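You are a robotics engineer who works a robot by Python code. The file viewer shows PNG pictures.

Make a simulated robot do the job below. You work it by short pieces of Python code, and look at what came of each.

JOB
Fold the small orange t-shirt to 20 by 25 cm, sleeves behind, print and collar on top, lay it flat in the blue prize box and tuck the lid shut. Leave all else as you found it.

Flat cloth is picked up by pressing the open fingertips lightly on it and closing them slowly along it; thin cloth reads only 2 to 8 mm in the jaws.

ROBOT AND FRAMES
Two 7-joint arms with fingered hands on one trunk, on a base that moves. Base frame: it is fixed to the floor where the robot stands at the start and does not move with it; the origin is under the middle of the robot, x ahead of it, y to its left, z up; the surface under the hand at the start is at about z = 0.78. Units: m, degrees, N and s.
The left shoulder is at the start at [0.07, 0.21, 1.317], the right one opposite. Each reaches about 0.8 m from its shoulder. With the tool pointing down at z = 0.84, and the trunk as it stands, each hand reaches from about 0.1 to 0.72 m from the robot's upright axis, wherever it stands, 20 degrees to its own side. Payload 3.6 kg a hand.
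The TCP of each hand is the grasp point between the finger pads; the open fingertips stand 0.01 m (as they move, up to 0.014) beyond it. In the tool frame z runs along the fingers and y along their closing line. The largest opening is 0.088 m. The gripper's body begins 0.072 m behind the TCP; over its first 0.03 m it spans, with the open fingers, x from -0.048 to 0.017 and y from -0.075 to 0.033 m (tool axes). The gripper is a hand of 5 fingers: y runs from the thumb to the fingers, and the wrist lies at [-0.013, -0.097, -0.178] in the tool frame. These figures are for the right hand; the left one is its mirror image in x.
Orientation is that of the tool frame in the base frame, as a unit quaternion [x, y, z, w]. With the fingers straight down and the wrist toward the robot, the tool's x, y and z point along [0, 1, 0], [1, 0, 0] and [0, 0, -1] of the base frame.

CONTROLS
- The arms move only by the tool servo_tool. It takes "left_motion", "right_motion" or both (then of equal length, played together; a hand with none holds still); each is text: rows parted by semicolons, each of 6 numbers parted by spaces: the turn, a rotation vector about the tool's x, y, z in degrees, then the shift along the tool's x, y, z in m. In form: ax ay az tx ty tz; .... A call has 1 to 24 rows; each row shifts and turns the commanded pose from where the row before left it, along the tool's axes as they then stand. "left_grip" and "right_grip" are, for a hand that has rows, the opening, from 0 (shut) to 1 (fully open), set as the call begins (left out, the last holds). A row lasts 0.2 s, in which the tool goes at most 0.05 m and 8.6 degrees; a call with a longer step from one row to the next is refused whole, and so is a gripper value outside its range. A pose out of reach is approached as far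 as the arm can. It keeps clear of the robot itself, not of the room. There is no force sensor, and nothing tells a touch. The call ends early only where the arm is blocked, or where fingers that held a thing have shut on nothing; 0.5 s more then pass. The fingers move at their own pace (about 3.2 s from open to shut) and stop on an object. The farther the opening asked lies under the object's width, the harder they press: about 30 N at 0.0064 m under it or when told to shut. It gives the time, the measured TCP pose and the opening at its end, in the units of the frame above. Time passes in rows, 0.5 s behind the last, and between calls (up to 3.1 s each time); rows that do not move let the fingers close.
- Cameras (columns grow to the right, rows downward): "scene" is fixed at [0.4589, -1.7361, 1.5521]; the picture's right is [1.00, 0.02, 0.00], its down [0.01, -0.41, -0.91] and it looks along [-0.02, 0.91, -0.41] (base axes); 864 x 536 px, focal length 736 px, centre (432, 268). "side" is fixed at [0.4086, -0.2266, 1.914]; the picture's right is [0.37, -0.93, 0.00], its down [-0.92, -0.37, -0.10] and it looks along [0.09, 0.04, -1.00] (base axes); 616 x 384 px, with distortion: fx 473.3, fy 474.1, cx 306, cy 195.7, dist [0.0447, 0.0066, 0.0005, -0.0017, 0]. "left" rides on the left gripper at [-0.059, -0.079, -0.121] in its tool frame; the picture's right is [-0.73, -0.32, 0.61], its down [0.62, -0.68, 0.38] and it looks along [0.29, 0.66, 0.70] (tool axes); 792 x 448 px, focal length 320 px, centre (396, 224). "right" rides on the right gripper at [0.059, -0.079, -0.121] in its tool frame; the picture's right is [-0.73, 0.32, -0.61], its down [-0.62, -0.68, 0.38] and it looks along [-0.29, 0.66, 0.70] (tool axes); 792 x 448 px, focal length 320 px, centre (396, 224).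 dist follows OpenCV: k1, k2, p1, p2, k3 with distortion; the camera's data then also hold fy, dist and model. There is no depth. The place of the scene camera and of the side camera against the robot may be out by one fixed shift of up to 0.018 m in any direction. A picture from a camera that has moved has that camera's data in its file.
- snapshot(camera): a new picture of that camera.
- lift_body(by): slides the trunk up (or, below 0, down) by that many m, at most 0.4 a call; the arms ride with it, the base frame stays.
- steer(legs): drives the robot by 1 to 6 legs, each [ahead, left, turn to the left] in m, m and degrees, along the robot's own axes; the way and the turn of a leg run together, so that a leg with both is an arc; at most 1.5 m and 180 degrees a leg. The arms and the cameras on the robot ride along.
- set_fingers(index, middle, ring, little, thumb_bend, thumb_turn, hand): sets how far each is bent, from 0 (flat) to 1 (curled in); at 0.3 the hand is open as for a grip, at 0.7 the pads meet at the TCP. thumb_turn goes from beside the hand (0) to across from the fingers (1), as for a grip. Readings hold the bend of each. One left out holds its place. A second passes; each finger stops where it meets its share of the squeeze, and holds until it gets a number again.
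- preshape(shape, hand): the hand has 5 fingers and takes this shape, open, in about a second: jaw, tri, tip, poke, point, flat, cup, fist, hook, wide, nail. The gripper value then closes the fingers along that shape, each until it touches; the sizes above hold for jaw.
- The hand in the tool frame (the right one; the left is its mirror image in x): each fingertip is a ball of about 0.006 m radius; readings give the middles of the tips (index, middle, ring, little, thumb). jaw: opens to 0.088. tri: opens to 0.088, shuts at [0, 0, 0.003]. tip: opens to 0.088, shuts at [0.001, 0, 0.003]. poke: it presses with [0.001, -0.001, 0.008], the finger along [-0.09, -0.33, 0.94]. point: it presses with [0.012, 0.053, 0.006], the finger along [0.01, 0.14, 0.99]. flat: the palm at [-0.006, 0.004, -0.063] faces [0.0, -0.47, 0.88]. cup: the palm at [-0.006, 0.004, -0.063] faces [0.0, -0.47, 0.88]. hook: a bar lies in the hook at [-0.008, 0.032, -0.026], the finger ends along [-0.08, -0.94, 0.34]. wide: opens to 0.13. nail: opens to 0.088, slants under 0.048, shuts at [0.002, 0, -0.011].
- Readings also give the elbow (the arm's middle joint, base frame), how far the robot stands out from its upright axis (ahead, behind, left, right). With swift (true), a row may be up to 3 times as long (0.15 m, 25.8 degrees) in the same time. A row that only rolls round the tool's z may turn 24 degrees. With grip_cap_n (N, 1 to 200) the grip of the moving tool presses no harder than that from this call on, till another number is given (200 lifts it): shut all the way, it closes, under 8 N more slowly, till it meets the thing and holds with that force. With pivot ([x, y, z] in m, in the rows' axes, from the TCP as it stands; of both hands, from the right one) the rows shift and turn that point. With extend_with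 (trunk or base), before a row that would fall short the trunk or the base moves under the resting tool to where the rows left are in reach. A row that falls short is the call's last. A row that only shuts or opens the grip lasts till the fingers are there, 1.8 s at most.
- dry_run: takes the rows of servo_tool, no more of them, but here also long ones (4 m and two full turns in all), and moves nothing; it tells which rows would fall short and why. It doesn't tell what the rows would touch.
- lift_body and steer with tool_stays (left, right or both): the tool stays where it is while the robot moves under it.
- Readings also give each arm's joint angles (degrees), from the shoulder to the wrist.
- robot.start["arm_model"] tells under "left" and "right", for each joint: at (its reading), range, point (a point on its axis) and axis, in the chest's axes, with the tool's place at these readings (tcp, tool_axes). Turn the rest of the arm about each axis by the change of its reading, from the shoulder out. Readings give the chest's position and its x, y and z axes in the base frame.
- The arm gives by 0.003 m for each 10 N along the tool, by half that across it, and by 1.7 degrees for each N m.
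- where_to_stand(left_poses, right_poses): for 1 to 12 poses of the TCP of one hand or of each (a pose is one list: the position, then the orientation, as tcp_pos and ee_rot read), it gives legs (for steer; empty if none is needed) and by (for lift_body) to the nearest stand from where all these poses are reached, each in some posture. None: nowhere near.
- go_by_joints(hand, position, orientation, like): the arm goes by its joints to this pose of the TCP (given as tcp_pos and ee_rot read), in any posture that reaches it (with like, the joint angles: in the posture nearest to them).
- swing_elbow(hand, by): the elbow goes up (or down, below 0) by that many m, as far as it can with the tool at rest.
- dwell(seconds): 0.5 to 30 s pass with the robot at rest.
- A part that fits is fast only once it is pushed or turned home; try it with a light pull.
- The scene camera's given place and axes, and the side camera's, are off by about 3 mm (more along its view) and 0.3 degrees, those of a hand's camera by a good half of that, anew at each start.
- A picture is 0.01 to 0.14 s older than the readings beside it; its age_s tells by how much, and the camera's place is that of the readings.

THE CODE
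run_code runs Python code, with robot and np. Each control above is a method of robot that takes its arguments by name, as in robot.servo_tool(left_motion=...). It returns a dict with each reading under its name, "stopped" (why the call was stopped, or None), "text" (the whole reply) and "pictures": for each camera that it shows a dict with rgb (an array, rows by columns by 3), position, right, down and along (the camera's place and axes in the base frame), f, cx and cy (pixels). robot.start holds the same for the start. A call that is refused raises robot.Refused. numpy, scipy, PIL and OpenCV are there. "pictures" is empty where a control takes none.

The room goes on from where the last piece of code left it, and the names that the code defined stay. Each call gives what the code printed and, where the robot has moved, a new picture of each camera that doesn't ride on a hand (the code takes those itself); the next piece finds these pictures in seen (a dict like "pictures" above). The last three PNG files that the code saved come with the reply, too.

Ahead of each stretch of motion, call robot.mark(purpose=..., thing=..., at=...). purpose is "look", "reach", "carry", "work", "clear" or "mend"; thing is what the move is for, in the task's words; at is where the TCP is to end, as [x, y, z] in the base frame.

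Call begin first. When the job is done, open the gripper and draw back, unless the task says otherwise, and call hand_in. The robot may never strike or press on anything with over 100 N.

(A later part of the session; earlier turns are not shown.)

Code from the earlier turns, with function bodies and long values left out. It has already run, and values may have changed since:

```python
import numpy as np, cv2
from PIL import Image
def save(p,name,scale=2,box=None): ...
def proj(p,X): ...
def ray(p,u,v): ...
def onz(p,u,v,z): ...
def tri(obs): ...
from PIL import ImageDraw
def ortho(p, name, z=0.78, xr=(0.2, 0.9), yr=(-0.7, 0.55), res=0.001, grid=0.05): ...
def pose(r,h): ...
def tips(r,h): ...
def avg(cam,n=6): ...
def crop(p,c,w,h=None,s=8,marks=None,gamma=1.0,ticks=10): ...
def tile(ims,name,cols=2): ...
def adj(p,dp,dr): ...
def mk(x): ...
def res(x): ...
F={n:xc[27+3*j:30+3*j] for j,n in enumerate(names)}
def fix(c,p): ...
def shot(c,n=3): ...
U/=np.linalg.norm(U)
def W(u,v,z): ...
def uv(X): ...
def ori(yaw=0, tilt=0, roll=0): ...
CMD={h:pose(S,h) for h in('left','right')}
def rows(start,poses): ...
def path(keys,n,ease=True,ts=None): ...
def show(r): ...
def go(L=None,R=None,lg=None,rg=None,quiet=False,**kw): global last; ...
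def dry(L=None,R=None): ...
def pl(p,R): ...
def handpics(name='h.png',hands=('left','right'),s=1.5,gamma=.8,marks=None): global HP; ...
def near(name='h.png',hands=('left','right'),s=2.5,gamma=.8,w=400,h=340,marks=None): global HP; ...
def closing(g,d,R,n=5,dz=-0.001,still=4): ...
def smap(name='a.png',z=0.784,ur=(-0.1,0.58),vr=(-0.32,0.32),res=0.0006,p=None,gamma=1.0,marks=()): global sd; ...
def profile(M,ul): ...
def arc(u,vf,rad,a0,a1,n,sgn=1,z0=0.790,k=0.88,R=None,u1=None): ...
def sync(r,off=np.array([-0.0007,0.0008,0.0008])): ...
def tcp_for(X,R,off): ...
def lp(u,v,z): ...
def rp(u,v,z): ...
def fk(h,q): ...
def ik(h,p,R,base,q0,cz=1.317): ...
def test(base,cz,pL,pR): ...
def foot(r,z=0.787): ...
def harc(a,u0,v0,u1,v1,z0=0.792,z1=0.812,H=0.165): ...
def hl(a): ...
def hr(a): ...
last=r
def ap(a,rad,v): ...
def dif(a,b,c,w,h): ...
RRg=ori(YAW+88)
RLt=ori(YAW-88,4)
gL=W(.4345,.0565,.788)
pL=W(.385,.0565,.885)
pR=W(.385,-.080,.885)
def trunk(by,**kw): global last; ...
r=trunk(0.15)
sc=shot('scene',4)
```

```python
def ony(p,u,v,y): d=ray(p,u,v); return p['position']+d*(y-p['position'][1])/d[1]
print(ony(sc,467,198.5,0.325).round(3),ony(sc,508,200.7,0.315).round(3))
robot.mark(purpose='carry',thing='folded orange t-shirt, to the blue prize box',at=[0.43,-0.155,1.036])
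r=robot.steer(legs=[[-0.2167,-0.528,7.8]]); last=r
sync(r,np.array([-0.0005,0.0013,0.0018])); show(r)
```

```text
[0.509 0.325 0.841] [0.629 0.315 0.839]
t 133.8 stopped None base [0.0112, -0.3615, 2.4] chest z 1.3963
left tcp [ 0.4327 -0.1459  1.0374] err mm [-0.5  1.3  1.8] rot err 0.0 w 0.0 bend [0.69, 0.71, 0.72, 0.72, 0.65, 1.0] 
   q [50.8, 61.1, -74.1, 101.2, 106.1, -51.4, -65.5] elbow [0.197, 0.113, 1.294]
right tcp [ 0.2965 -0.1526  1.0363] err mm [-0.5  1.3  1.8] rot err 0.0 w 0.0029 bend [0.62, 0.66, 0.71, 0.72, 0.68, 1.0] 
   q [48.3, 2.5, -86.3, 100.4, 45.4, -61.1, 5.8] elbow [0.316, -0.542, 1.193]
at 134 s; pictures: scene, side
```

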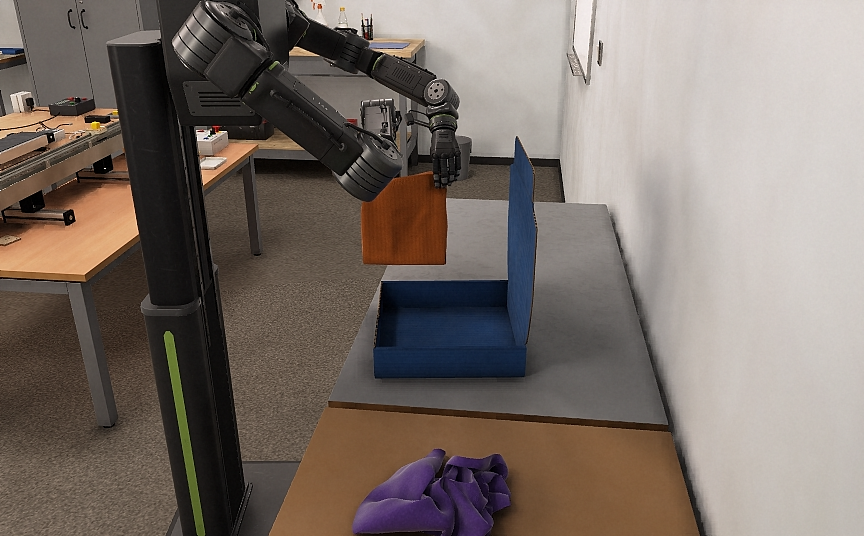

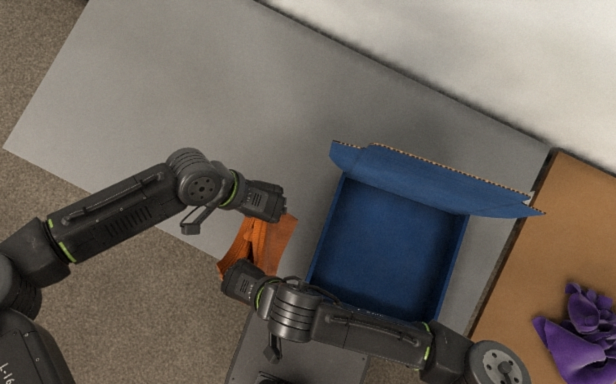

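```python
BC=(F['bFL']+F['bBR'])/2; BC[2]=0
e=(F['bFL']-F['bFR']); e[2]=0; e/=np.linalg.norm(e); e2=(F['bBR']-F['bFR']); e2[2]=0; e2/=np.linalg.norm(e2)
BYAW=(np.degrees(np.arctan2(e2[1],e2[0]))+np.degrees(np.arctan2(-e[0],e[1])))/2
BX=np.array([np.cos(np.radians(BYAW)),np.sin(np.radians(BYAW)),0]); BY=np.array([-BX[1],BX[0],0])
def B(x,y,z): return BC+x*BX+y*BY+np.array([0,0,z])
def bb(X): d=np.array(X)-BC; return np.array([d@BX,d@BY,d[2]])
print(BC,BYAW,bb(CMD['left'][0]),bb(CMD['right'][0]))
sc=shot('scene',1); print(bb(ony(sc,363,264,-0.15)).round(3),bb(ony(sc,445.5,264.5,-0.15)).round(3))
RLb=ori(BYAW-76,4); RRb=ori(BYAW+82)
xl,xr=.060,-.0765
a=bb(CMD['left'][0]);b=bb(CMD['right'][0])
L=path([CMD['left'],(B(xl-.03,.20,1.066),RLb),(B(xl,.105,1.066),RLb)],14,ts=[0,1,2.2])
Rr=path([CMD['right'],(B(xr-.03,.20,1.066),RRb),(B(xr,.105,1.066),RRb)],14,ts=[0,1,2.2])
rr=dry(L,Rr)
if 'every row' in rr['text']:
    robot.mark(purpose='carry',thing='folded orange t-shirt, into the blue prize box',at=list(map(float,L[-1][0])))
    r=go(L,Rr)
    handpics(s=1.5,gamma=.7)
    sc=shot('scene',3); crop(sc,(450,240),200,260,s=4,gamma=0.8,ticks=20).save('s.png')
```

```text
[ 0.45422504 -0.40082045  0.        ] 2.334796209835349 [-0.01067545  0.25426643  1.0356    ] [-0.14703533  0.25312059  1.0345    ]
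[-0.189  0.259  0.839] [0.005 0.251 0.839]
every row is in reach
left fingertips at the last pose, as now bent (base frame): [[0.506, -0.297, 1.064], [0.52, -0.291, 1.062], [0.531, -0.284, 1.067], [0.543, -0.281, 1.077], [0.506, -0.28, 1.064]]
right fingertips at the last pose, as now bent (base frame): [[0.368, -0.285, 1.062], [0.38, -0.289, 1.063], [0.397, -0.299, 1.067], [0.409, -0.299, 1.077], [0.369, -0.301, 1.067]]
t 137.7 stopped None base [0.0112, -0.3615, 2.4] chest z 1.3964
left tcp [ 0.5099 -0.292   1.0673] err mm [0.  1.5 1.3] rot err 0.3 w 0.0 bend [0.69, 0.71, 0.72, 0.72, 0.65, 1.0] 
   q [60.8, 38.2, -78.1, 94.6, 85.1, -47.3, -28.9] elbow [0.29, 0.029, 1.275]
right tcp [ 0.3734 -0.2975  1.0674] err mm [-0.1  1.5  1.4] rot err 0.3 w 0.0029 bend [0.62, 0.66, 0.71, 0.72, 0.68, 1.0] 
   q [51.2, 29.0, -77.2, 115.8, 57.5, -60.2, -1.4] elbow [0.314, -0.682, 1.225]
at 138 s; pictures: scene, side, h.png, s.png
```

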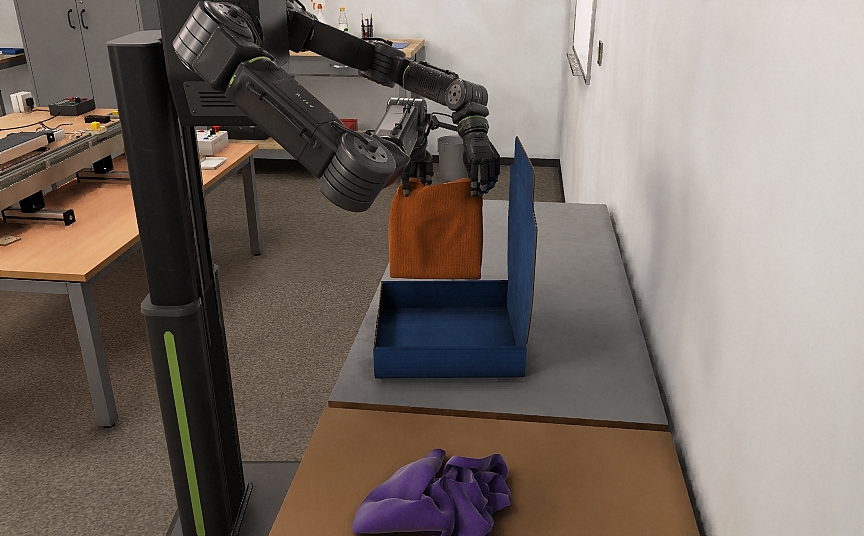

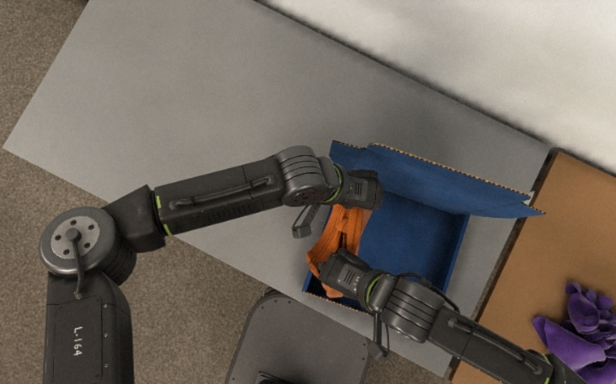

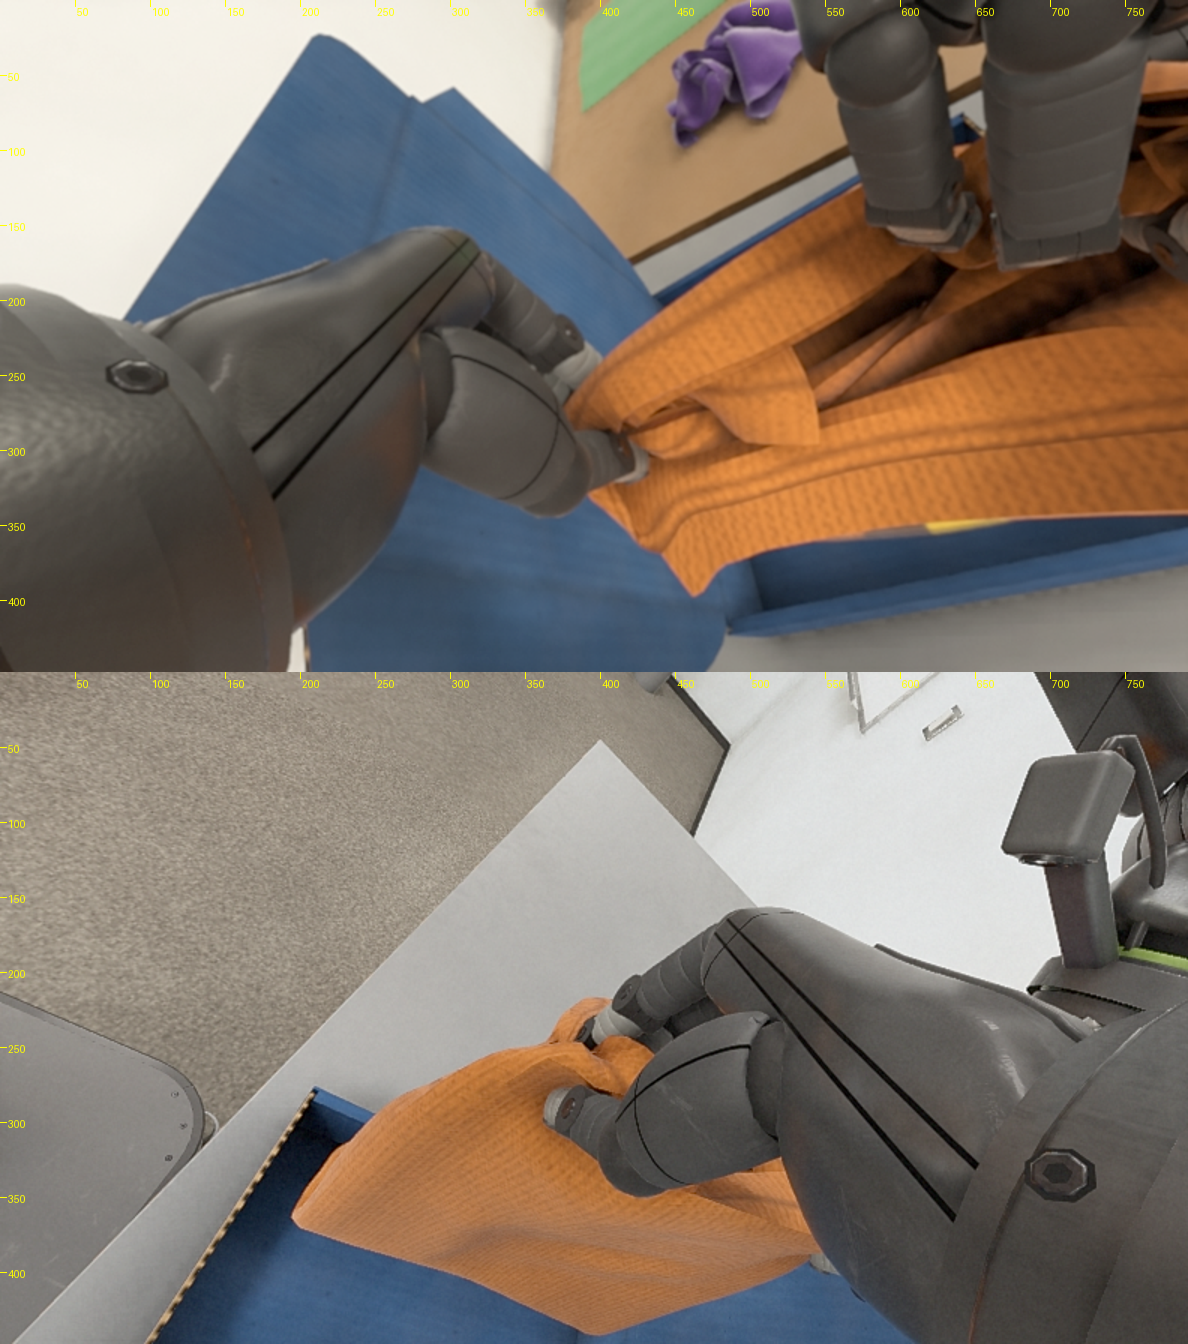

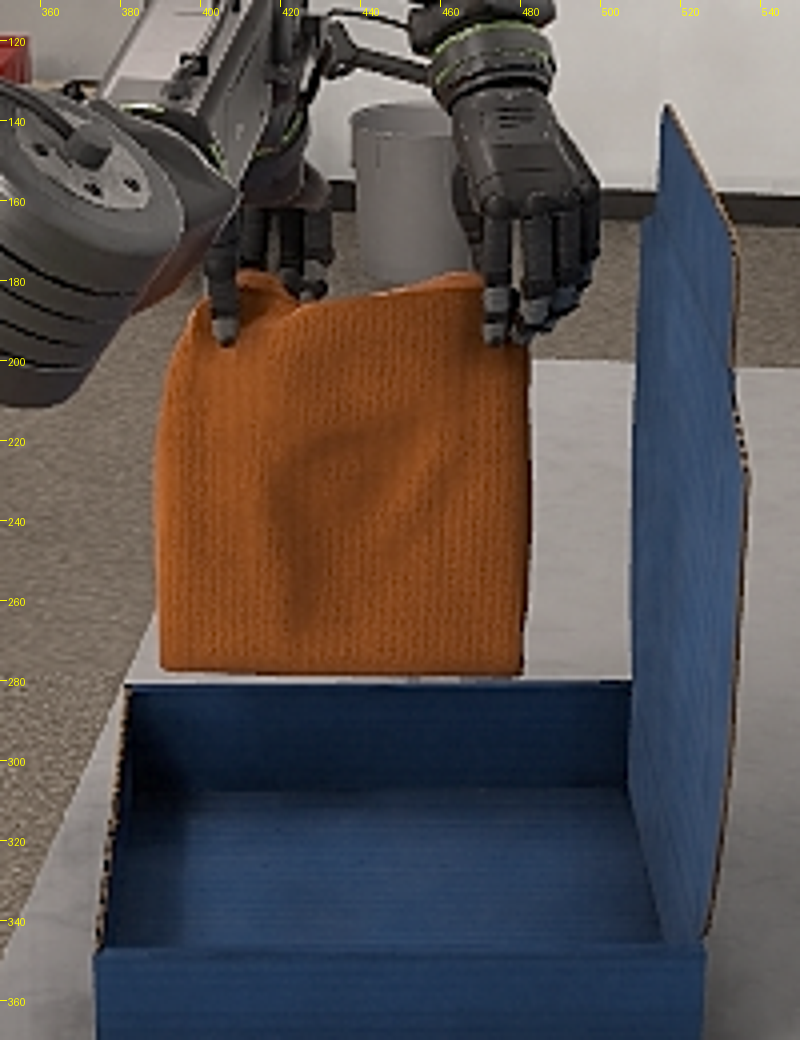

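```python
for o in ([(HP['right'],195,363),(sc,390.3,276.5)],[(HP['right'],398,441),(sc,480.3,278)]):
    X,e=tri(o); print(bb(X).round(3),e)
print('box FL by hand cam',bb(onz(HP['right'],210,277,0.846)).round(4),'BL',bb(onz(HP['left'],487,424,0.846)).round(4))
```

```text
[-0.117  0.072  0.892] [array([0.1, 0.1]), array([ 0., -0.])]
[0.075 0.066 0.892] [array([-4.9,  0. ]), array([ 1.7, -1.5])]
box FL by hand cam [-0.1409  0.1481  0.846 ] BL [0.1401 0.1493 0.846 ]
at 138 s; pictures: none, as the robot has not moved
```

```python
def onbx(p,u,v,x):
    d=ray(p,u,v); o=bb(p['position']); dd=np.array([d@BX,d@BY,d[2]]); return o+dd*(x-o[0])/dd[0]
def onby(p,u,v,y):
    d=ray(p,u,v); o=bb(p['position']); dd=np.array([d@BX,d@BY,d[2]]); return o+dd*(y-o[1])/dd[1]
sd=shot('side',6)
tile([crop(sd,(335,250),110,120,s=7,gamma=.8),crop(HP['right'],(300,330),260,240,s=3.5,ticks=20,gamma=.9)],'s.png')
for q in [(195,363),(205,345),(225,320),(250,297),(290,272)]: print(onbx(HP['right'],*q,-0.119).round(3))
print('print bulge seen by left',[onby(HP['left'],640,352,y).round(3) for y in(.11,.12,.13)])
```

```text
[-0.119  0.07   0.911]
[-0.119  0.083  0.907]
[-0.119  0.096  0.939]
[-0.119  0.1    0.992]
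[-0.119  0.094  1.061]
print bulge seen by left [array([-0.003,  0.11 ,  0.791]), array([-0.005,  0.12 ,  0.848]), array([-0.007,  0.13 ,  0.905])]
at 138 s; pictures: s.png
```

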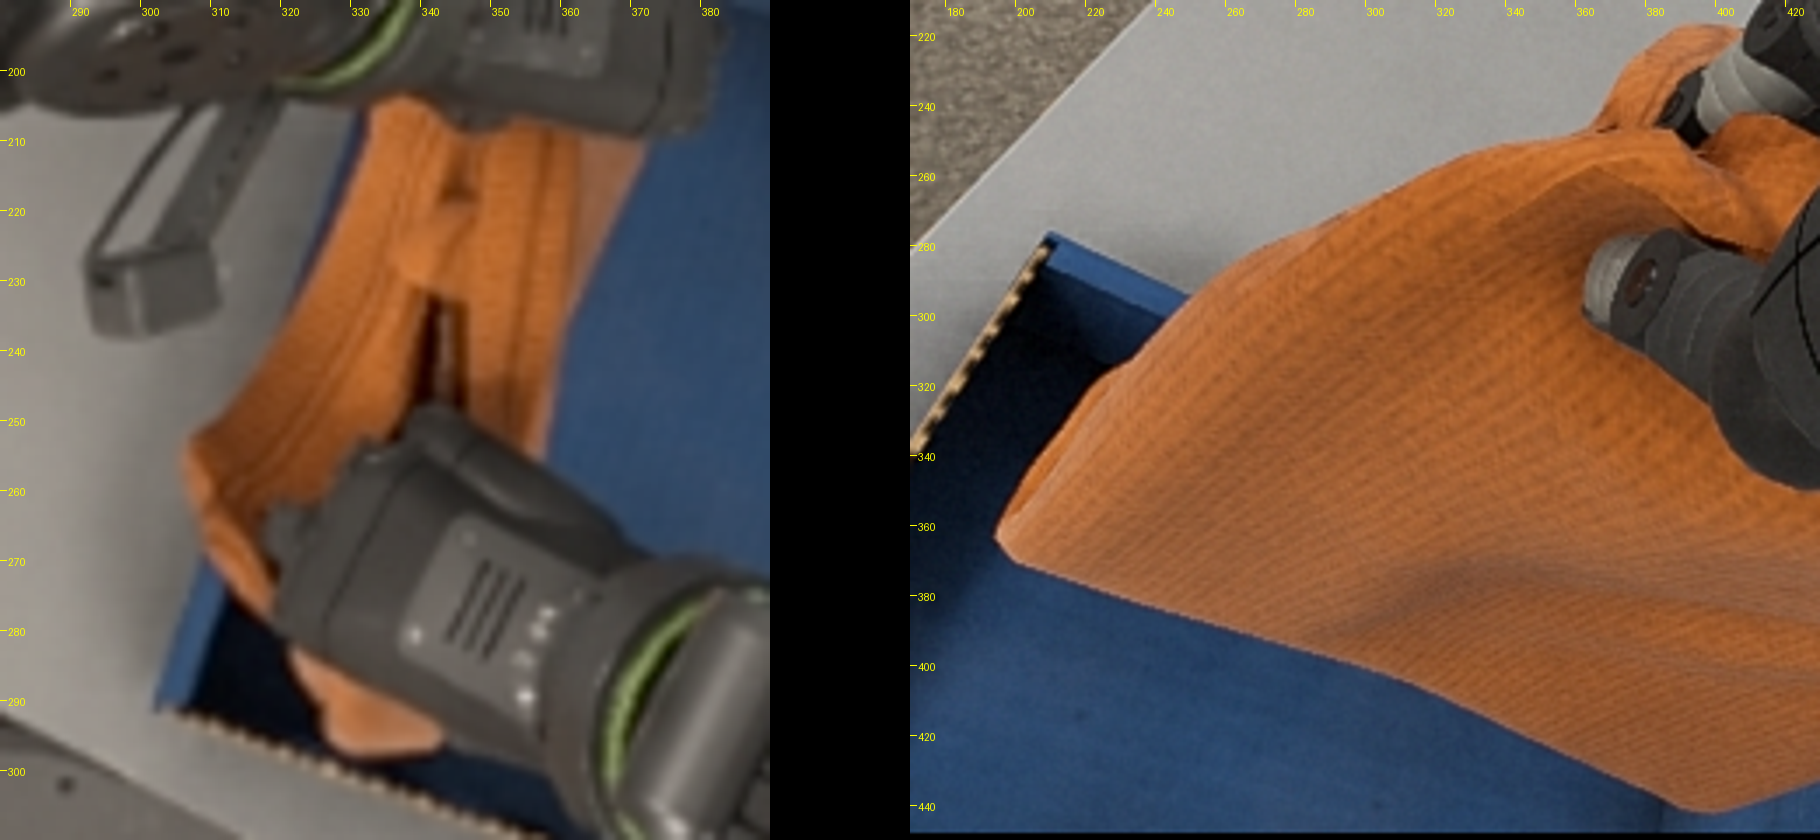

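```python
xl,xr=.064,-.0725
robot.mark(purpose='carry',thing='folded orange t-shirt, into the blue prize box',at=list(map(float,B(xl,.130,.965))))
r=go(path([CMD['left'],(B(xl,.130,1.06),RLb)],4),path([CMD['right'],(B(xr,.130,1.06),RRb)],4),quiet=True)
r=trunk(-0.097)
handpics(s=1.5,gamma=.7)
sc=shot('scene',3); sd=shot('side',3); tile([crop(sc,(450,270),180,180,s=4.5,gamma=0.8,ticks=20),crop(sd,(370,240),180,180,s=4.5,gamma=.8,ticks=20)],'s.png')
```

```text
t 141.0 stopped None base [0.0112, -0.3615, 2.4] chest z 1.2993
left tcp [ 0.5132 -0.2668  0.9651] err mm [0.3 1.5 2.1] rot err 0.3 w 0.0 bend [0.69, 0.71, 0.72, 0.72, 0.65, 1.0] 
   q [60.2, 41.0, -77.7, 93.7, 88.7, -47.1, -33.9] elbow [0.281, 0.041, 1.18]
right tcp [ 0.3771 -0.2729  0.9648] err mm [0.6 1.  1.8] rot err 0.2 w 0.0029 bend [0.62, 0.66, 0.71, 0.72, 0.68, 1.0] 
   q [51.9, 24.3, -78.5, 111.9, 55.8, -60.0, -0.3] elbow [0.322, -0.658, 1.124]
at 141 s; pictures: scene, side, h.png, s.png
```

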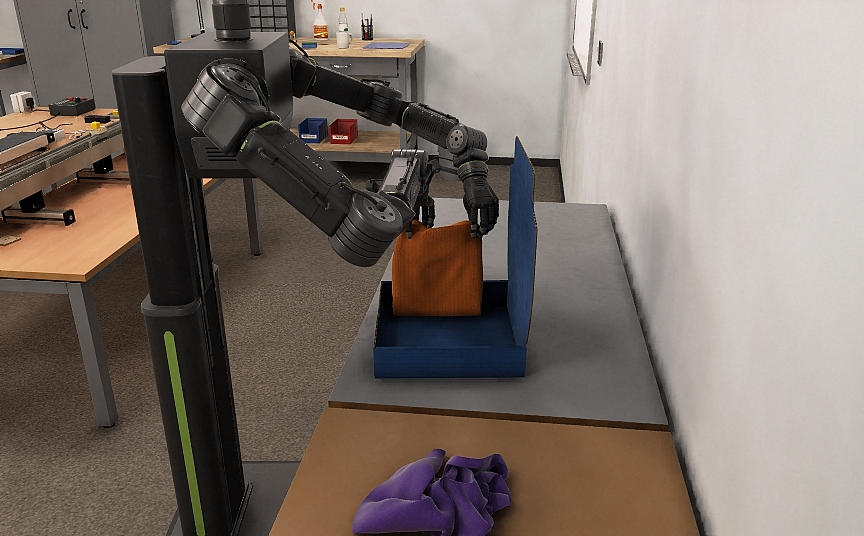

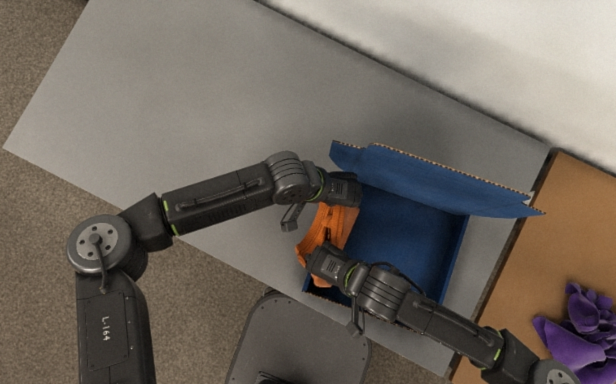

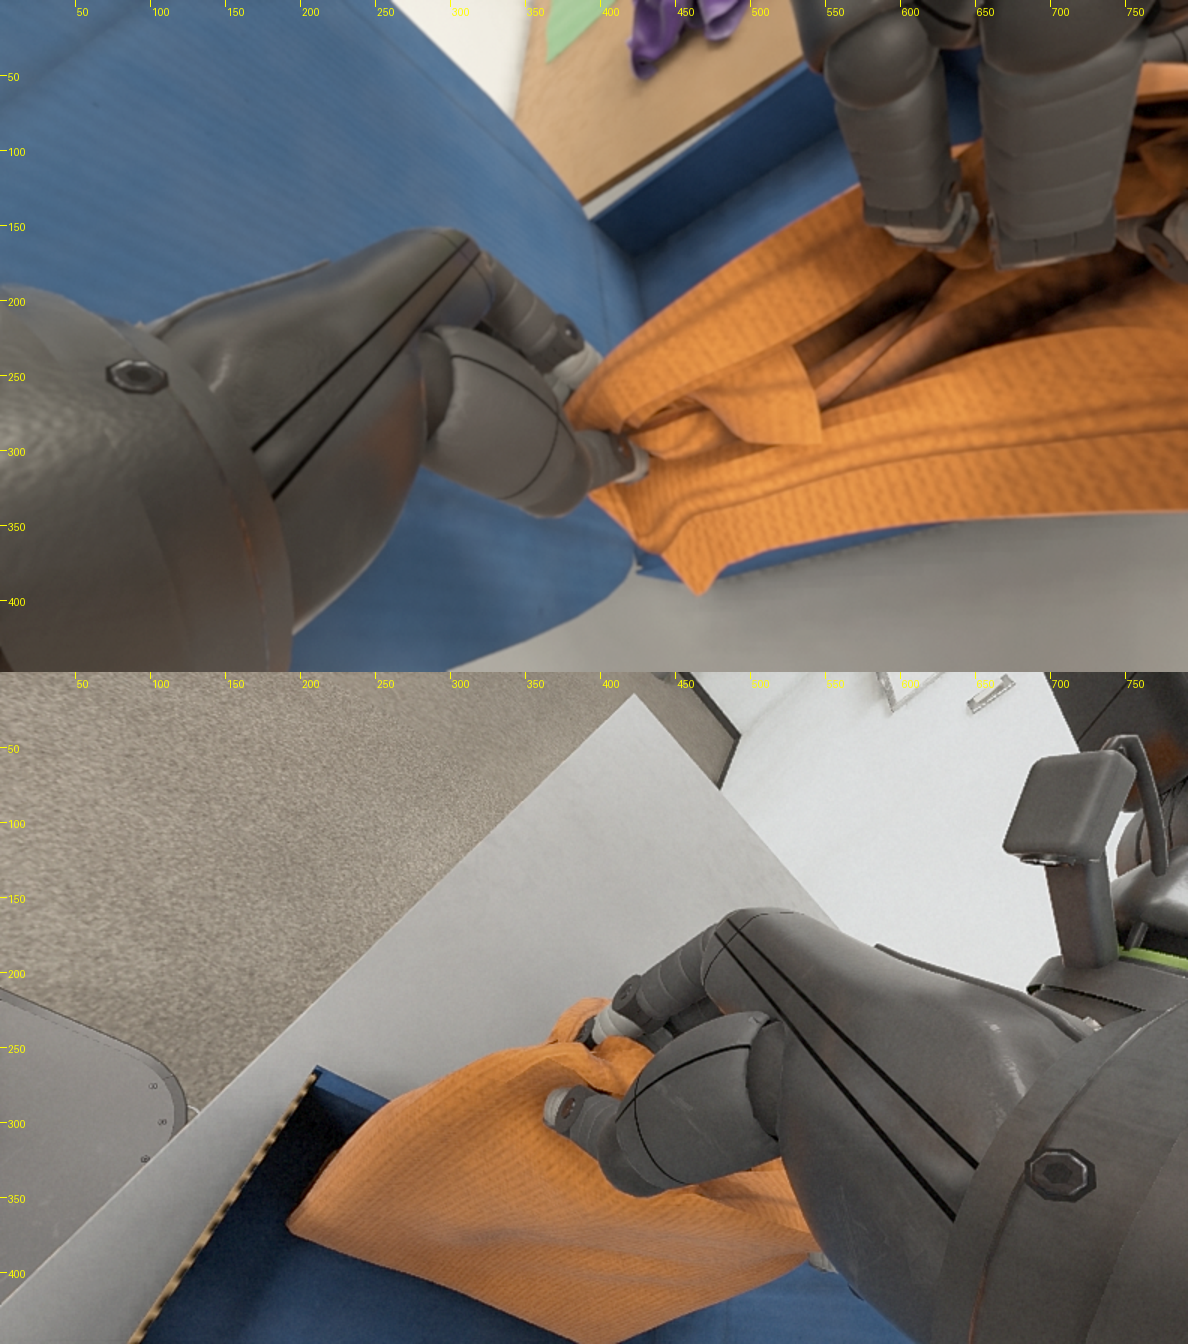

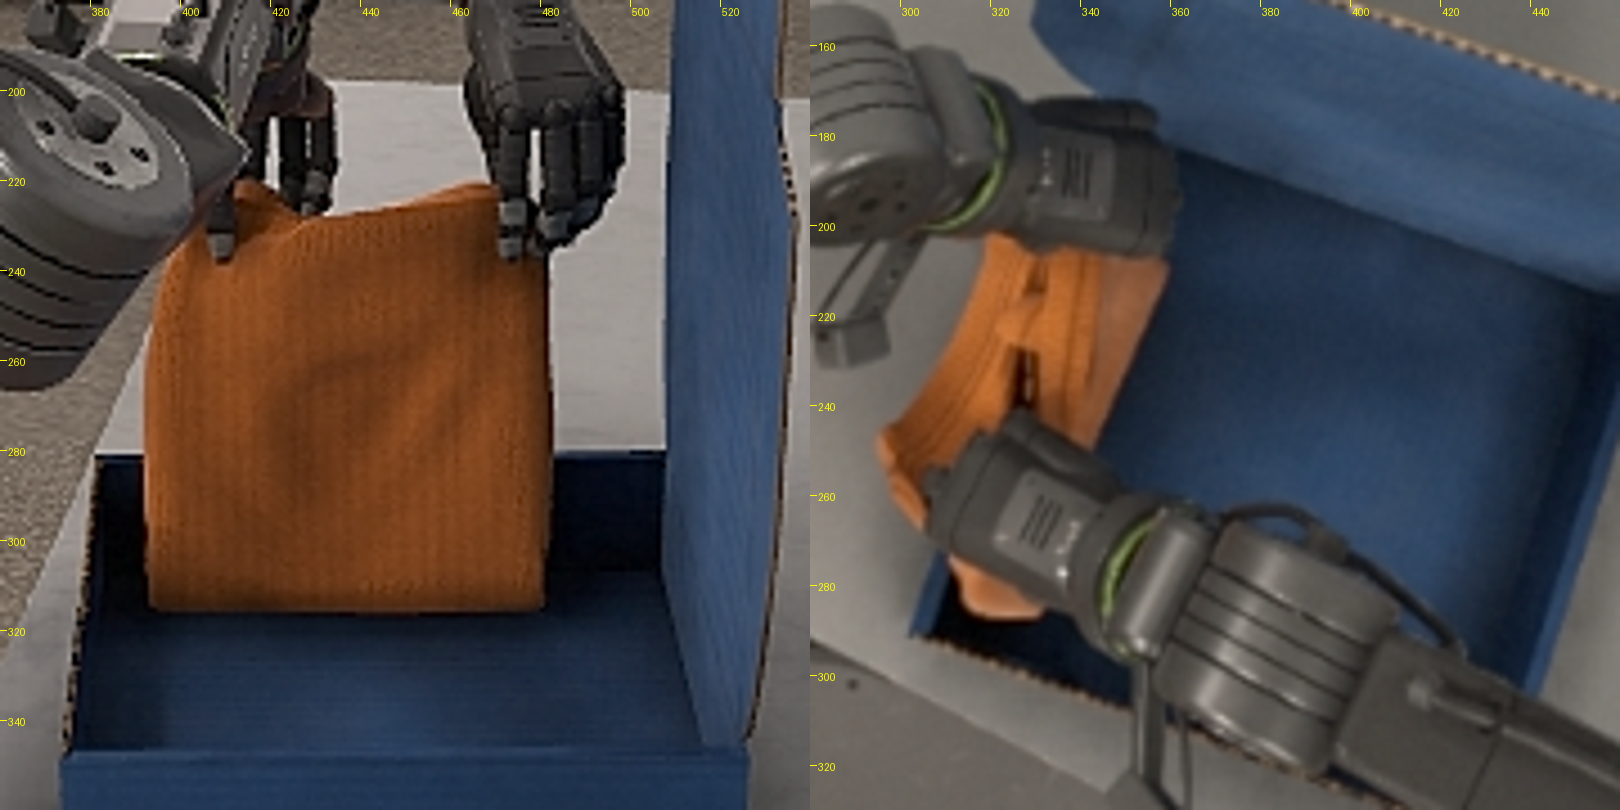

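```python
pts=[(.09,.960),(.05,.944),(.018,.918),(-.005,.888)]
L=path([CMD['left']]+[(B(xl,y,z),RLb) for y,z in pts],12); Rr=path([CMD['right']]+[(B(xr,y,z),RRb) for y,z in pts],12)
rr=dry(L+[(B(xl,-.04,.82),RLb),(B(xl,-.08,.81),RLb)],Rr+[(B(xr,-.04,.82),RRb),(B(xr,-.08,.81),RRb)])
robot.mark(purpose='carry',thing='folded orange t-shirt, lay it in the blue prize box',at=list(map(float,L[-1][0])))
r=go(L,Rr)
def bmap(name='a.png',z=0.80,xr_=(-0.17,0.17),yr_=(-0.2,0.2),res=0.0004,p=None,gamma=.85):
    global sd
    if p is None: sd=shot('side',5); p=sd
    ys=np.arange(yr_[1],yr_[0],-res); xs=np.arange(xr_[1],xr_[0],-res); Yy,Xx=np.meshgrid(ys,xs)
    pts=BC+Xx.reshape(-1,1)*BX+Yy.reshape(-1,1)*BY+np.array([0,0,z])
    q=proj(p,pts).astype(np.float32); q[((pts-p['position'])@p['along'])<0]=-10
    im=cv2.remap(p['rgb'],q[:,0].reshape(Xx.shape)-0.5,q[:,1].reshape(Xx.shape)-0.5,cv2.INTER_CUBIC)
    I=Image.fromarray((255*(im/255.)**gamma).astype(np.uint8)); D=ImageDraw.Draw(I,'RGBA')
    for v in np.arange(np.ceil(xr_[0]/.05)*.05,xr_[1],.05):
        y=(xr_[1]-v)/res; D.line([(0,y),(I.width,y)],fill=(255,255,255,60)); D.text((2,y),'%.2f'%v,fill=(255,255,0,255))
    for u in np.arange(np.ceil(yr_[0]/.05)*.05,yr_[1],.05):
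        c=(yr_[1]-u)/res; D.line([(c,0),(c,I.height)],fill=(255,255,255,60)); D.text((c+2,2),'%.2f'%u,fill=(255,255,0,255))
    I.save(name); return im,xs,ys
_=bmap()
handpics(s=1.5,gamma=.7)
```

```text
every row is in reach
left fingertips at the last pose, as now bent (base frame): [[0.517, -0.48, 0.807], [0.531, -0.475, 0.806], [0.543, -0.468, 0.811], [0.554, -0.465, 0.821], [0.519, -0.464, 0.808]]
right fingertips at the last pose, as now bent (base frame): [[0.38, -0.469, 0.806], [0.392, -0.474, 0.807], [0.409, -0.483, 0.811], [0.421, -0.483, 0.821], [0.381, -0.486, 0.811]]
t 144.9 stopped None base [0.0112, -0.3615, 2.4] chest z 1.2988
left tcp [ 0.5185 -0.4012  0.8888] err mm [0.1 2.  0.8] rot err 0.2 w 0.0 bend [0.7, 0.7, 0.72, 0.72, 0.65, 1.0] 
   q [56.4, 17.5, -83.3, 74.7, 77.6, -39.7, -27.3] elbow [0.319, -0.072, 1.135]
right tcp [ 0.3823 -0.4068  0.8895] err mm [0.3 2.  1.5] rot err 0.2 w 0.0029 bend [0.62, 0.66, 0.71, 0.72, 0.68, 1.0] 
   q [43.6, 46.0, -79.3, 112.5, 64.5, -45.2, -21.7] elbow [0.258, -0.761, 1.133]
at 145 s; pictures: scene, side, a.png, h.png
```

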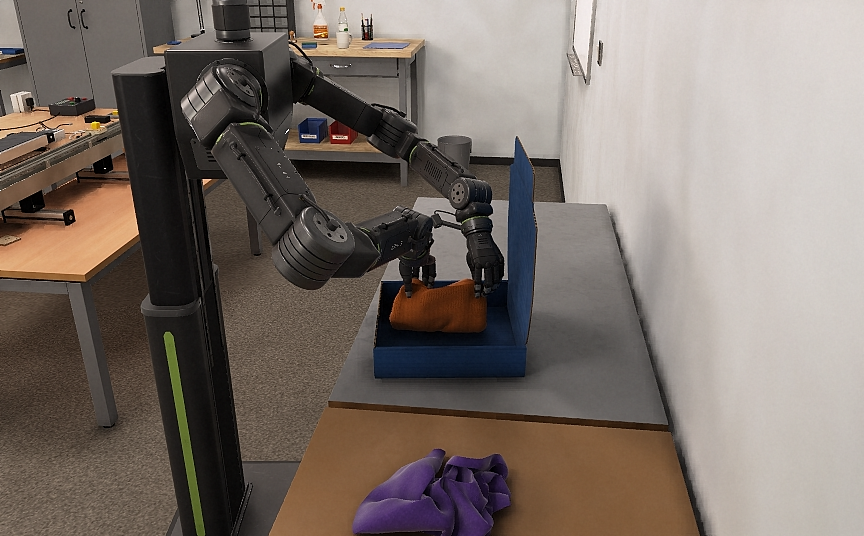

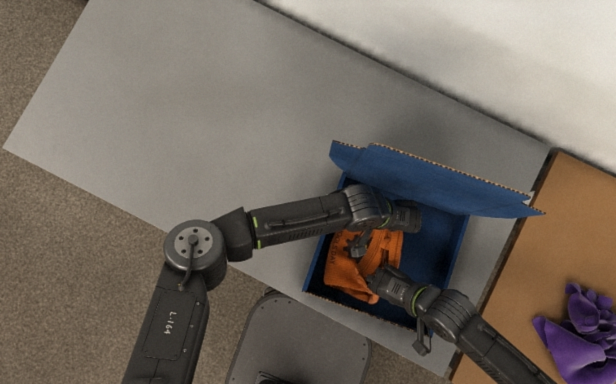

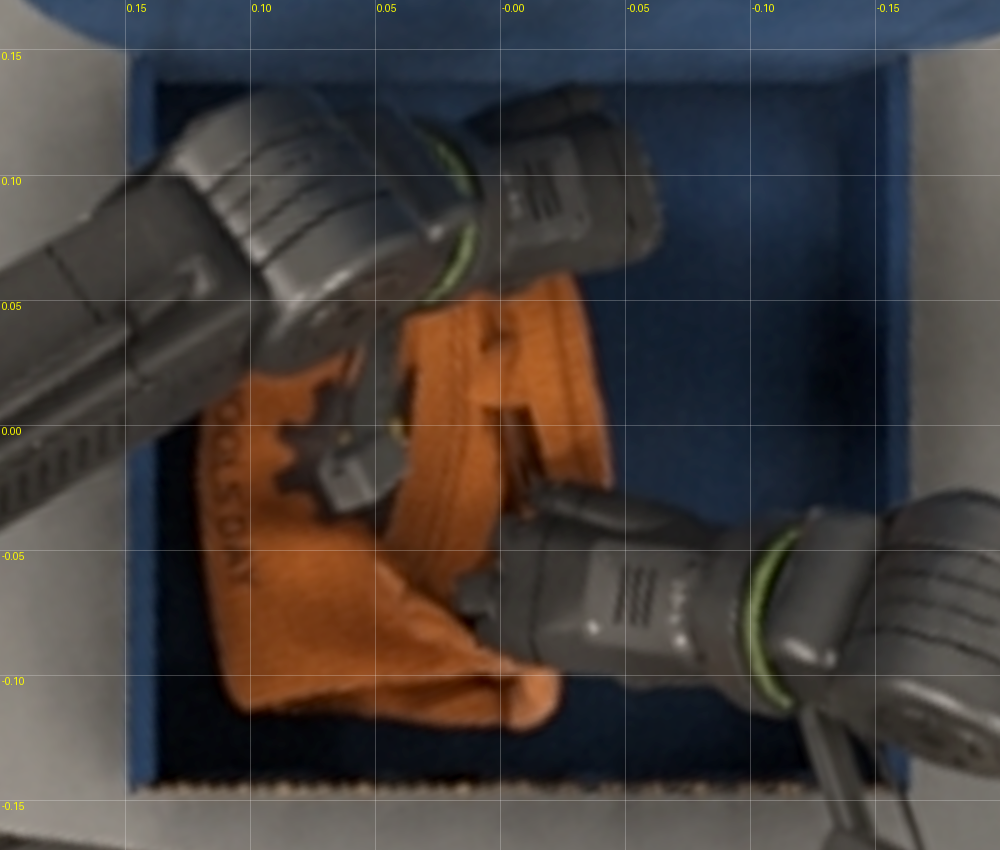

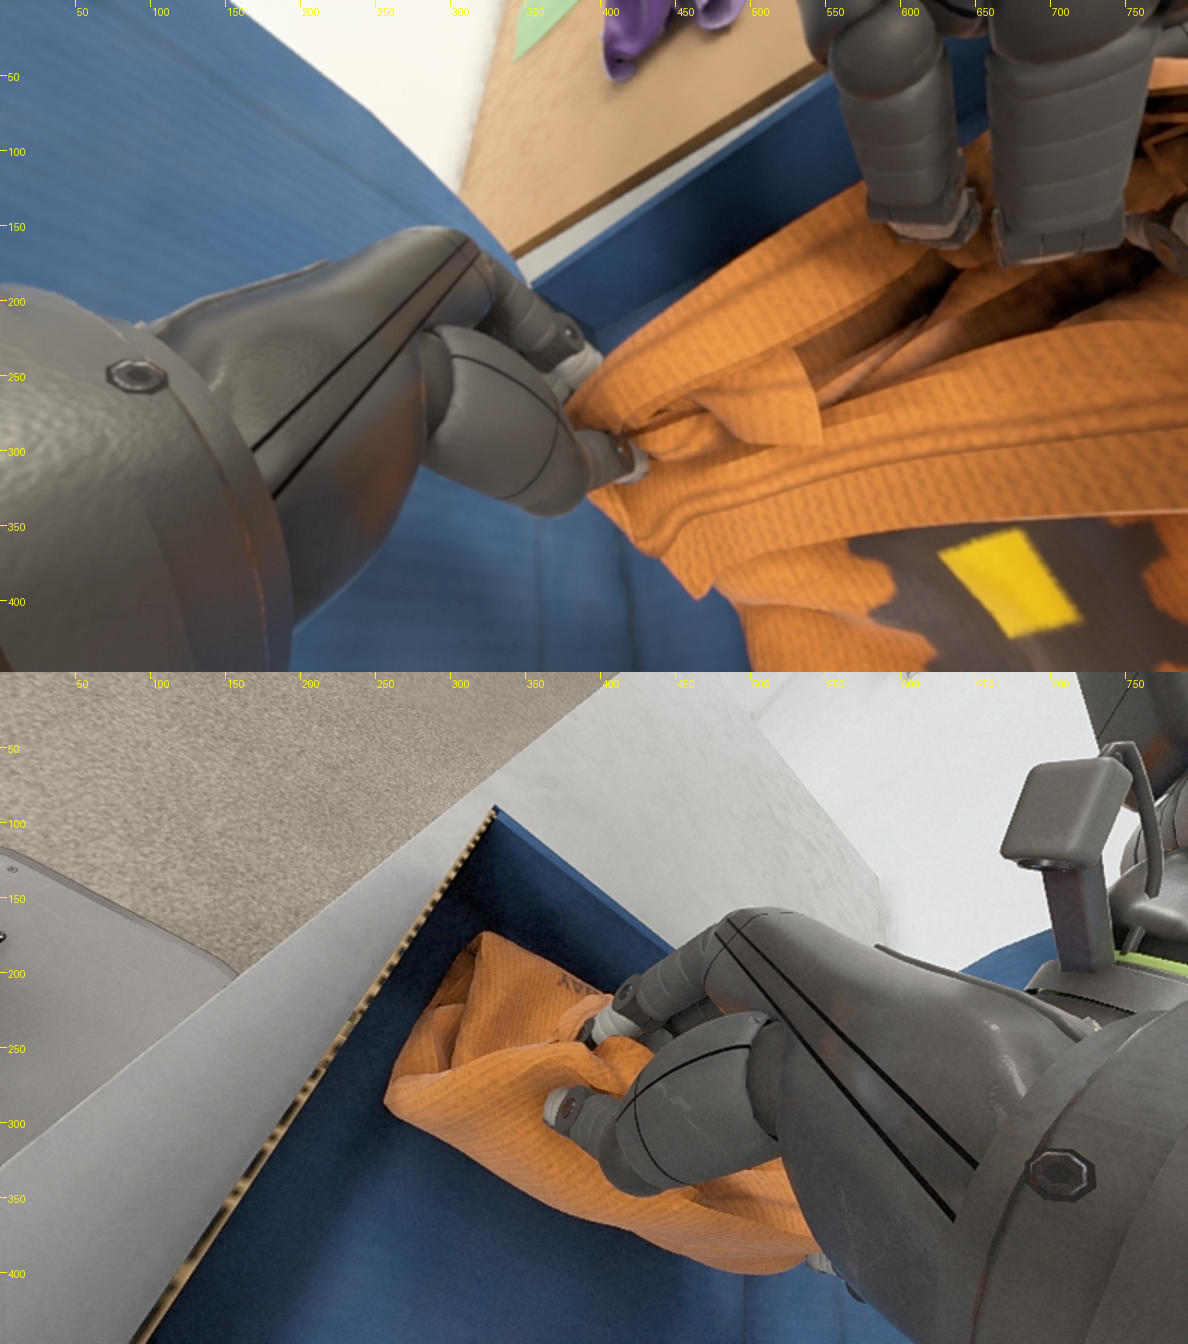

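```python
print('kink',bb(onz(HP['right'],257,287,0.795)).round(3),'end',bb(onz(HP['right'],322,173,0.805)).round(3))
pts=[(-.032,.866),(-.052,.842),(-.06,.825)]
L=path([CMD['left']]+[(B(xl,y,z),RLb) for y,z in pts],8); Rr=path([CMD['right']]+[(B(xr,y,z),RRb) for y,z in pts],8)
robot.mark(purpose='carry',thing='folded orange t-shirt, lay it in the blue prize box',at=list(map(float,L[-1][0])))
r=go(L,Rr)
_=bmap()
handpics(s=1.5,gamma=.7)
sc=shot('scene',3); crop(sc,(450,310),180,120,s=6,gamma=0.7,ticks=20).save('s.png')
print('end',[bb(onz(HP['right'],322,173,0.805)).round(3)])
```

```text
kink [-0.111  0.005  0.795] end [-0.111  0.109  0.805]
t 147.1 stopped None base [0.0112, -0.3615, 2.4] chest z 1.2988
left tcp [ 0.5206 -0.456   0.826 ] err mm [-0.   2.2  1. ] rot err 0.2 w 0.0 bend [0.7, 0.7, 0.72, 0.72, 0.65, 1.0] 
   q [50.9, 2.7, -82.3, 52.6, 80.7, -35.1, -39.2] elbow [0.31, -0.152, 1.108]
right tcp [ 0.384  -0.4621  0.8264] err mm [-0.2  1.6  1.4] rot err 0.2 w 0.0029 bend [0.62, 0.66, 0.71, 0.72, 0.68, 1.0] 
   q [38.7, 49.9, -81.1, 102.8, 74.0, -36.0, -39.5] elbow [0.235, -0.778, 1.13]
end [array([-0.121, -0.002,  0.805])]
at 147 s; pictures: scene, side, a.png, h.png, s.png
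```

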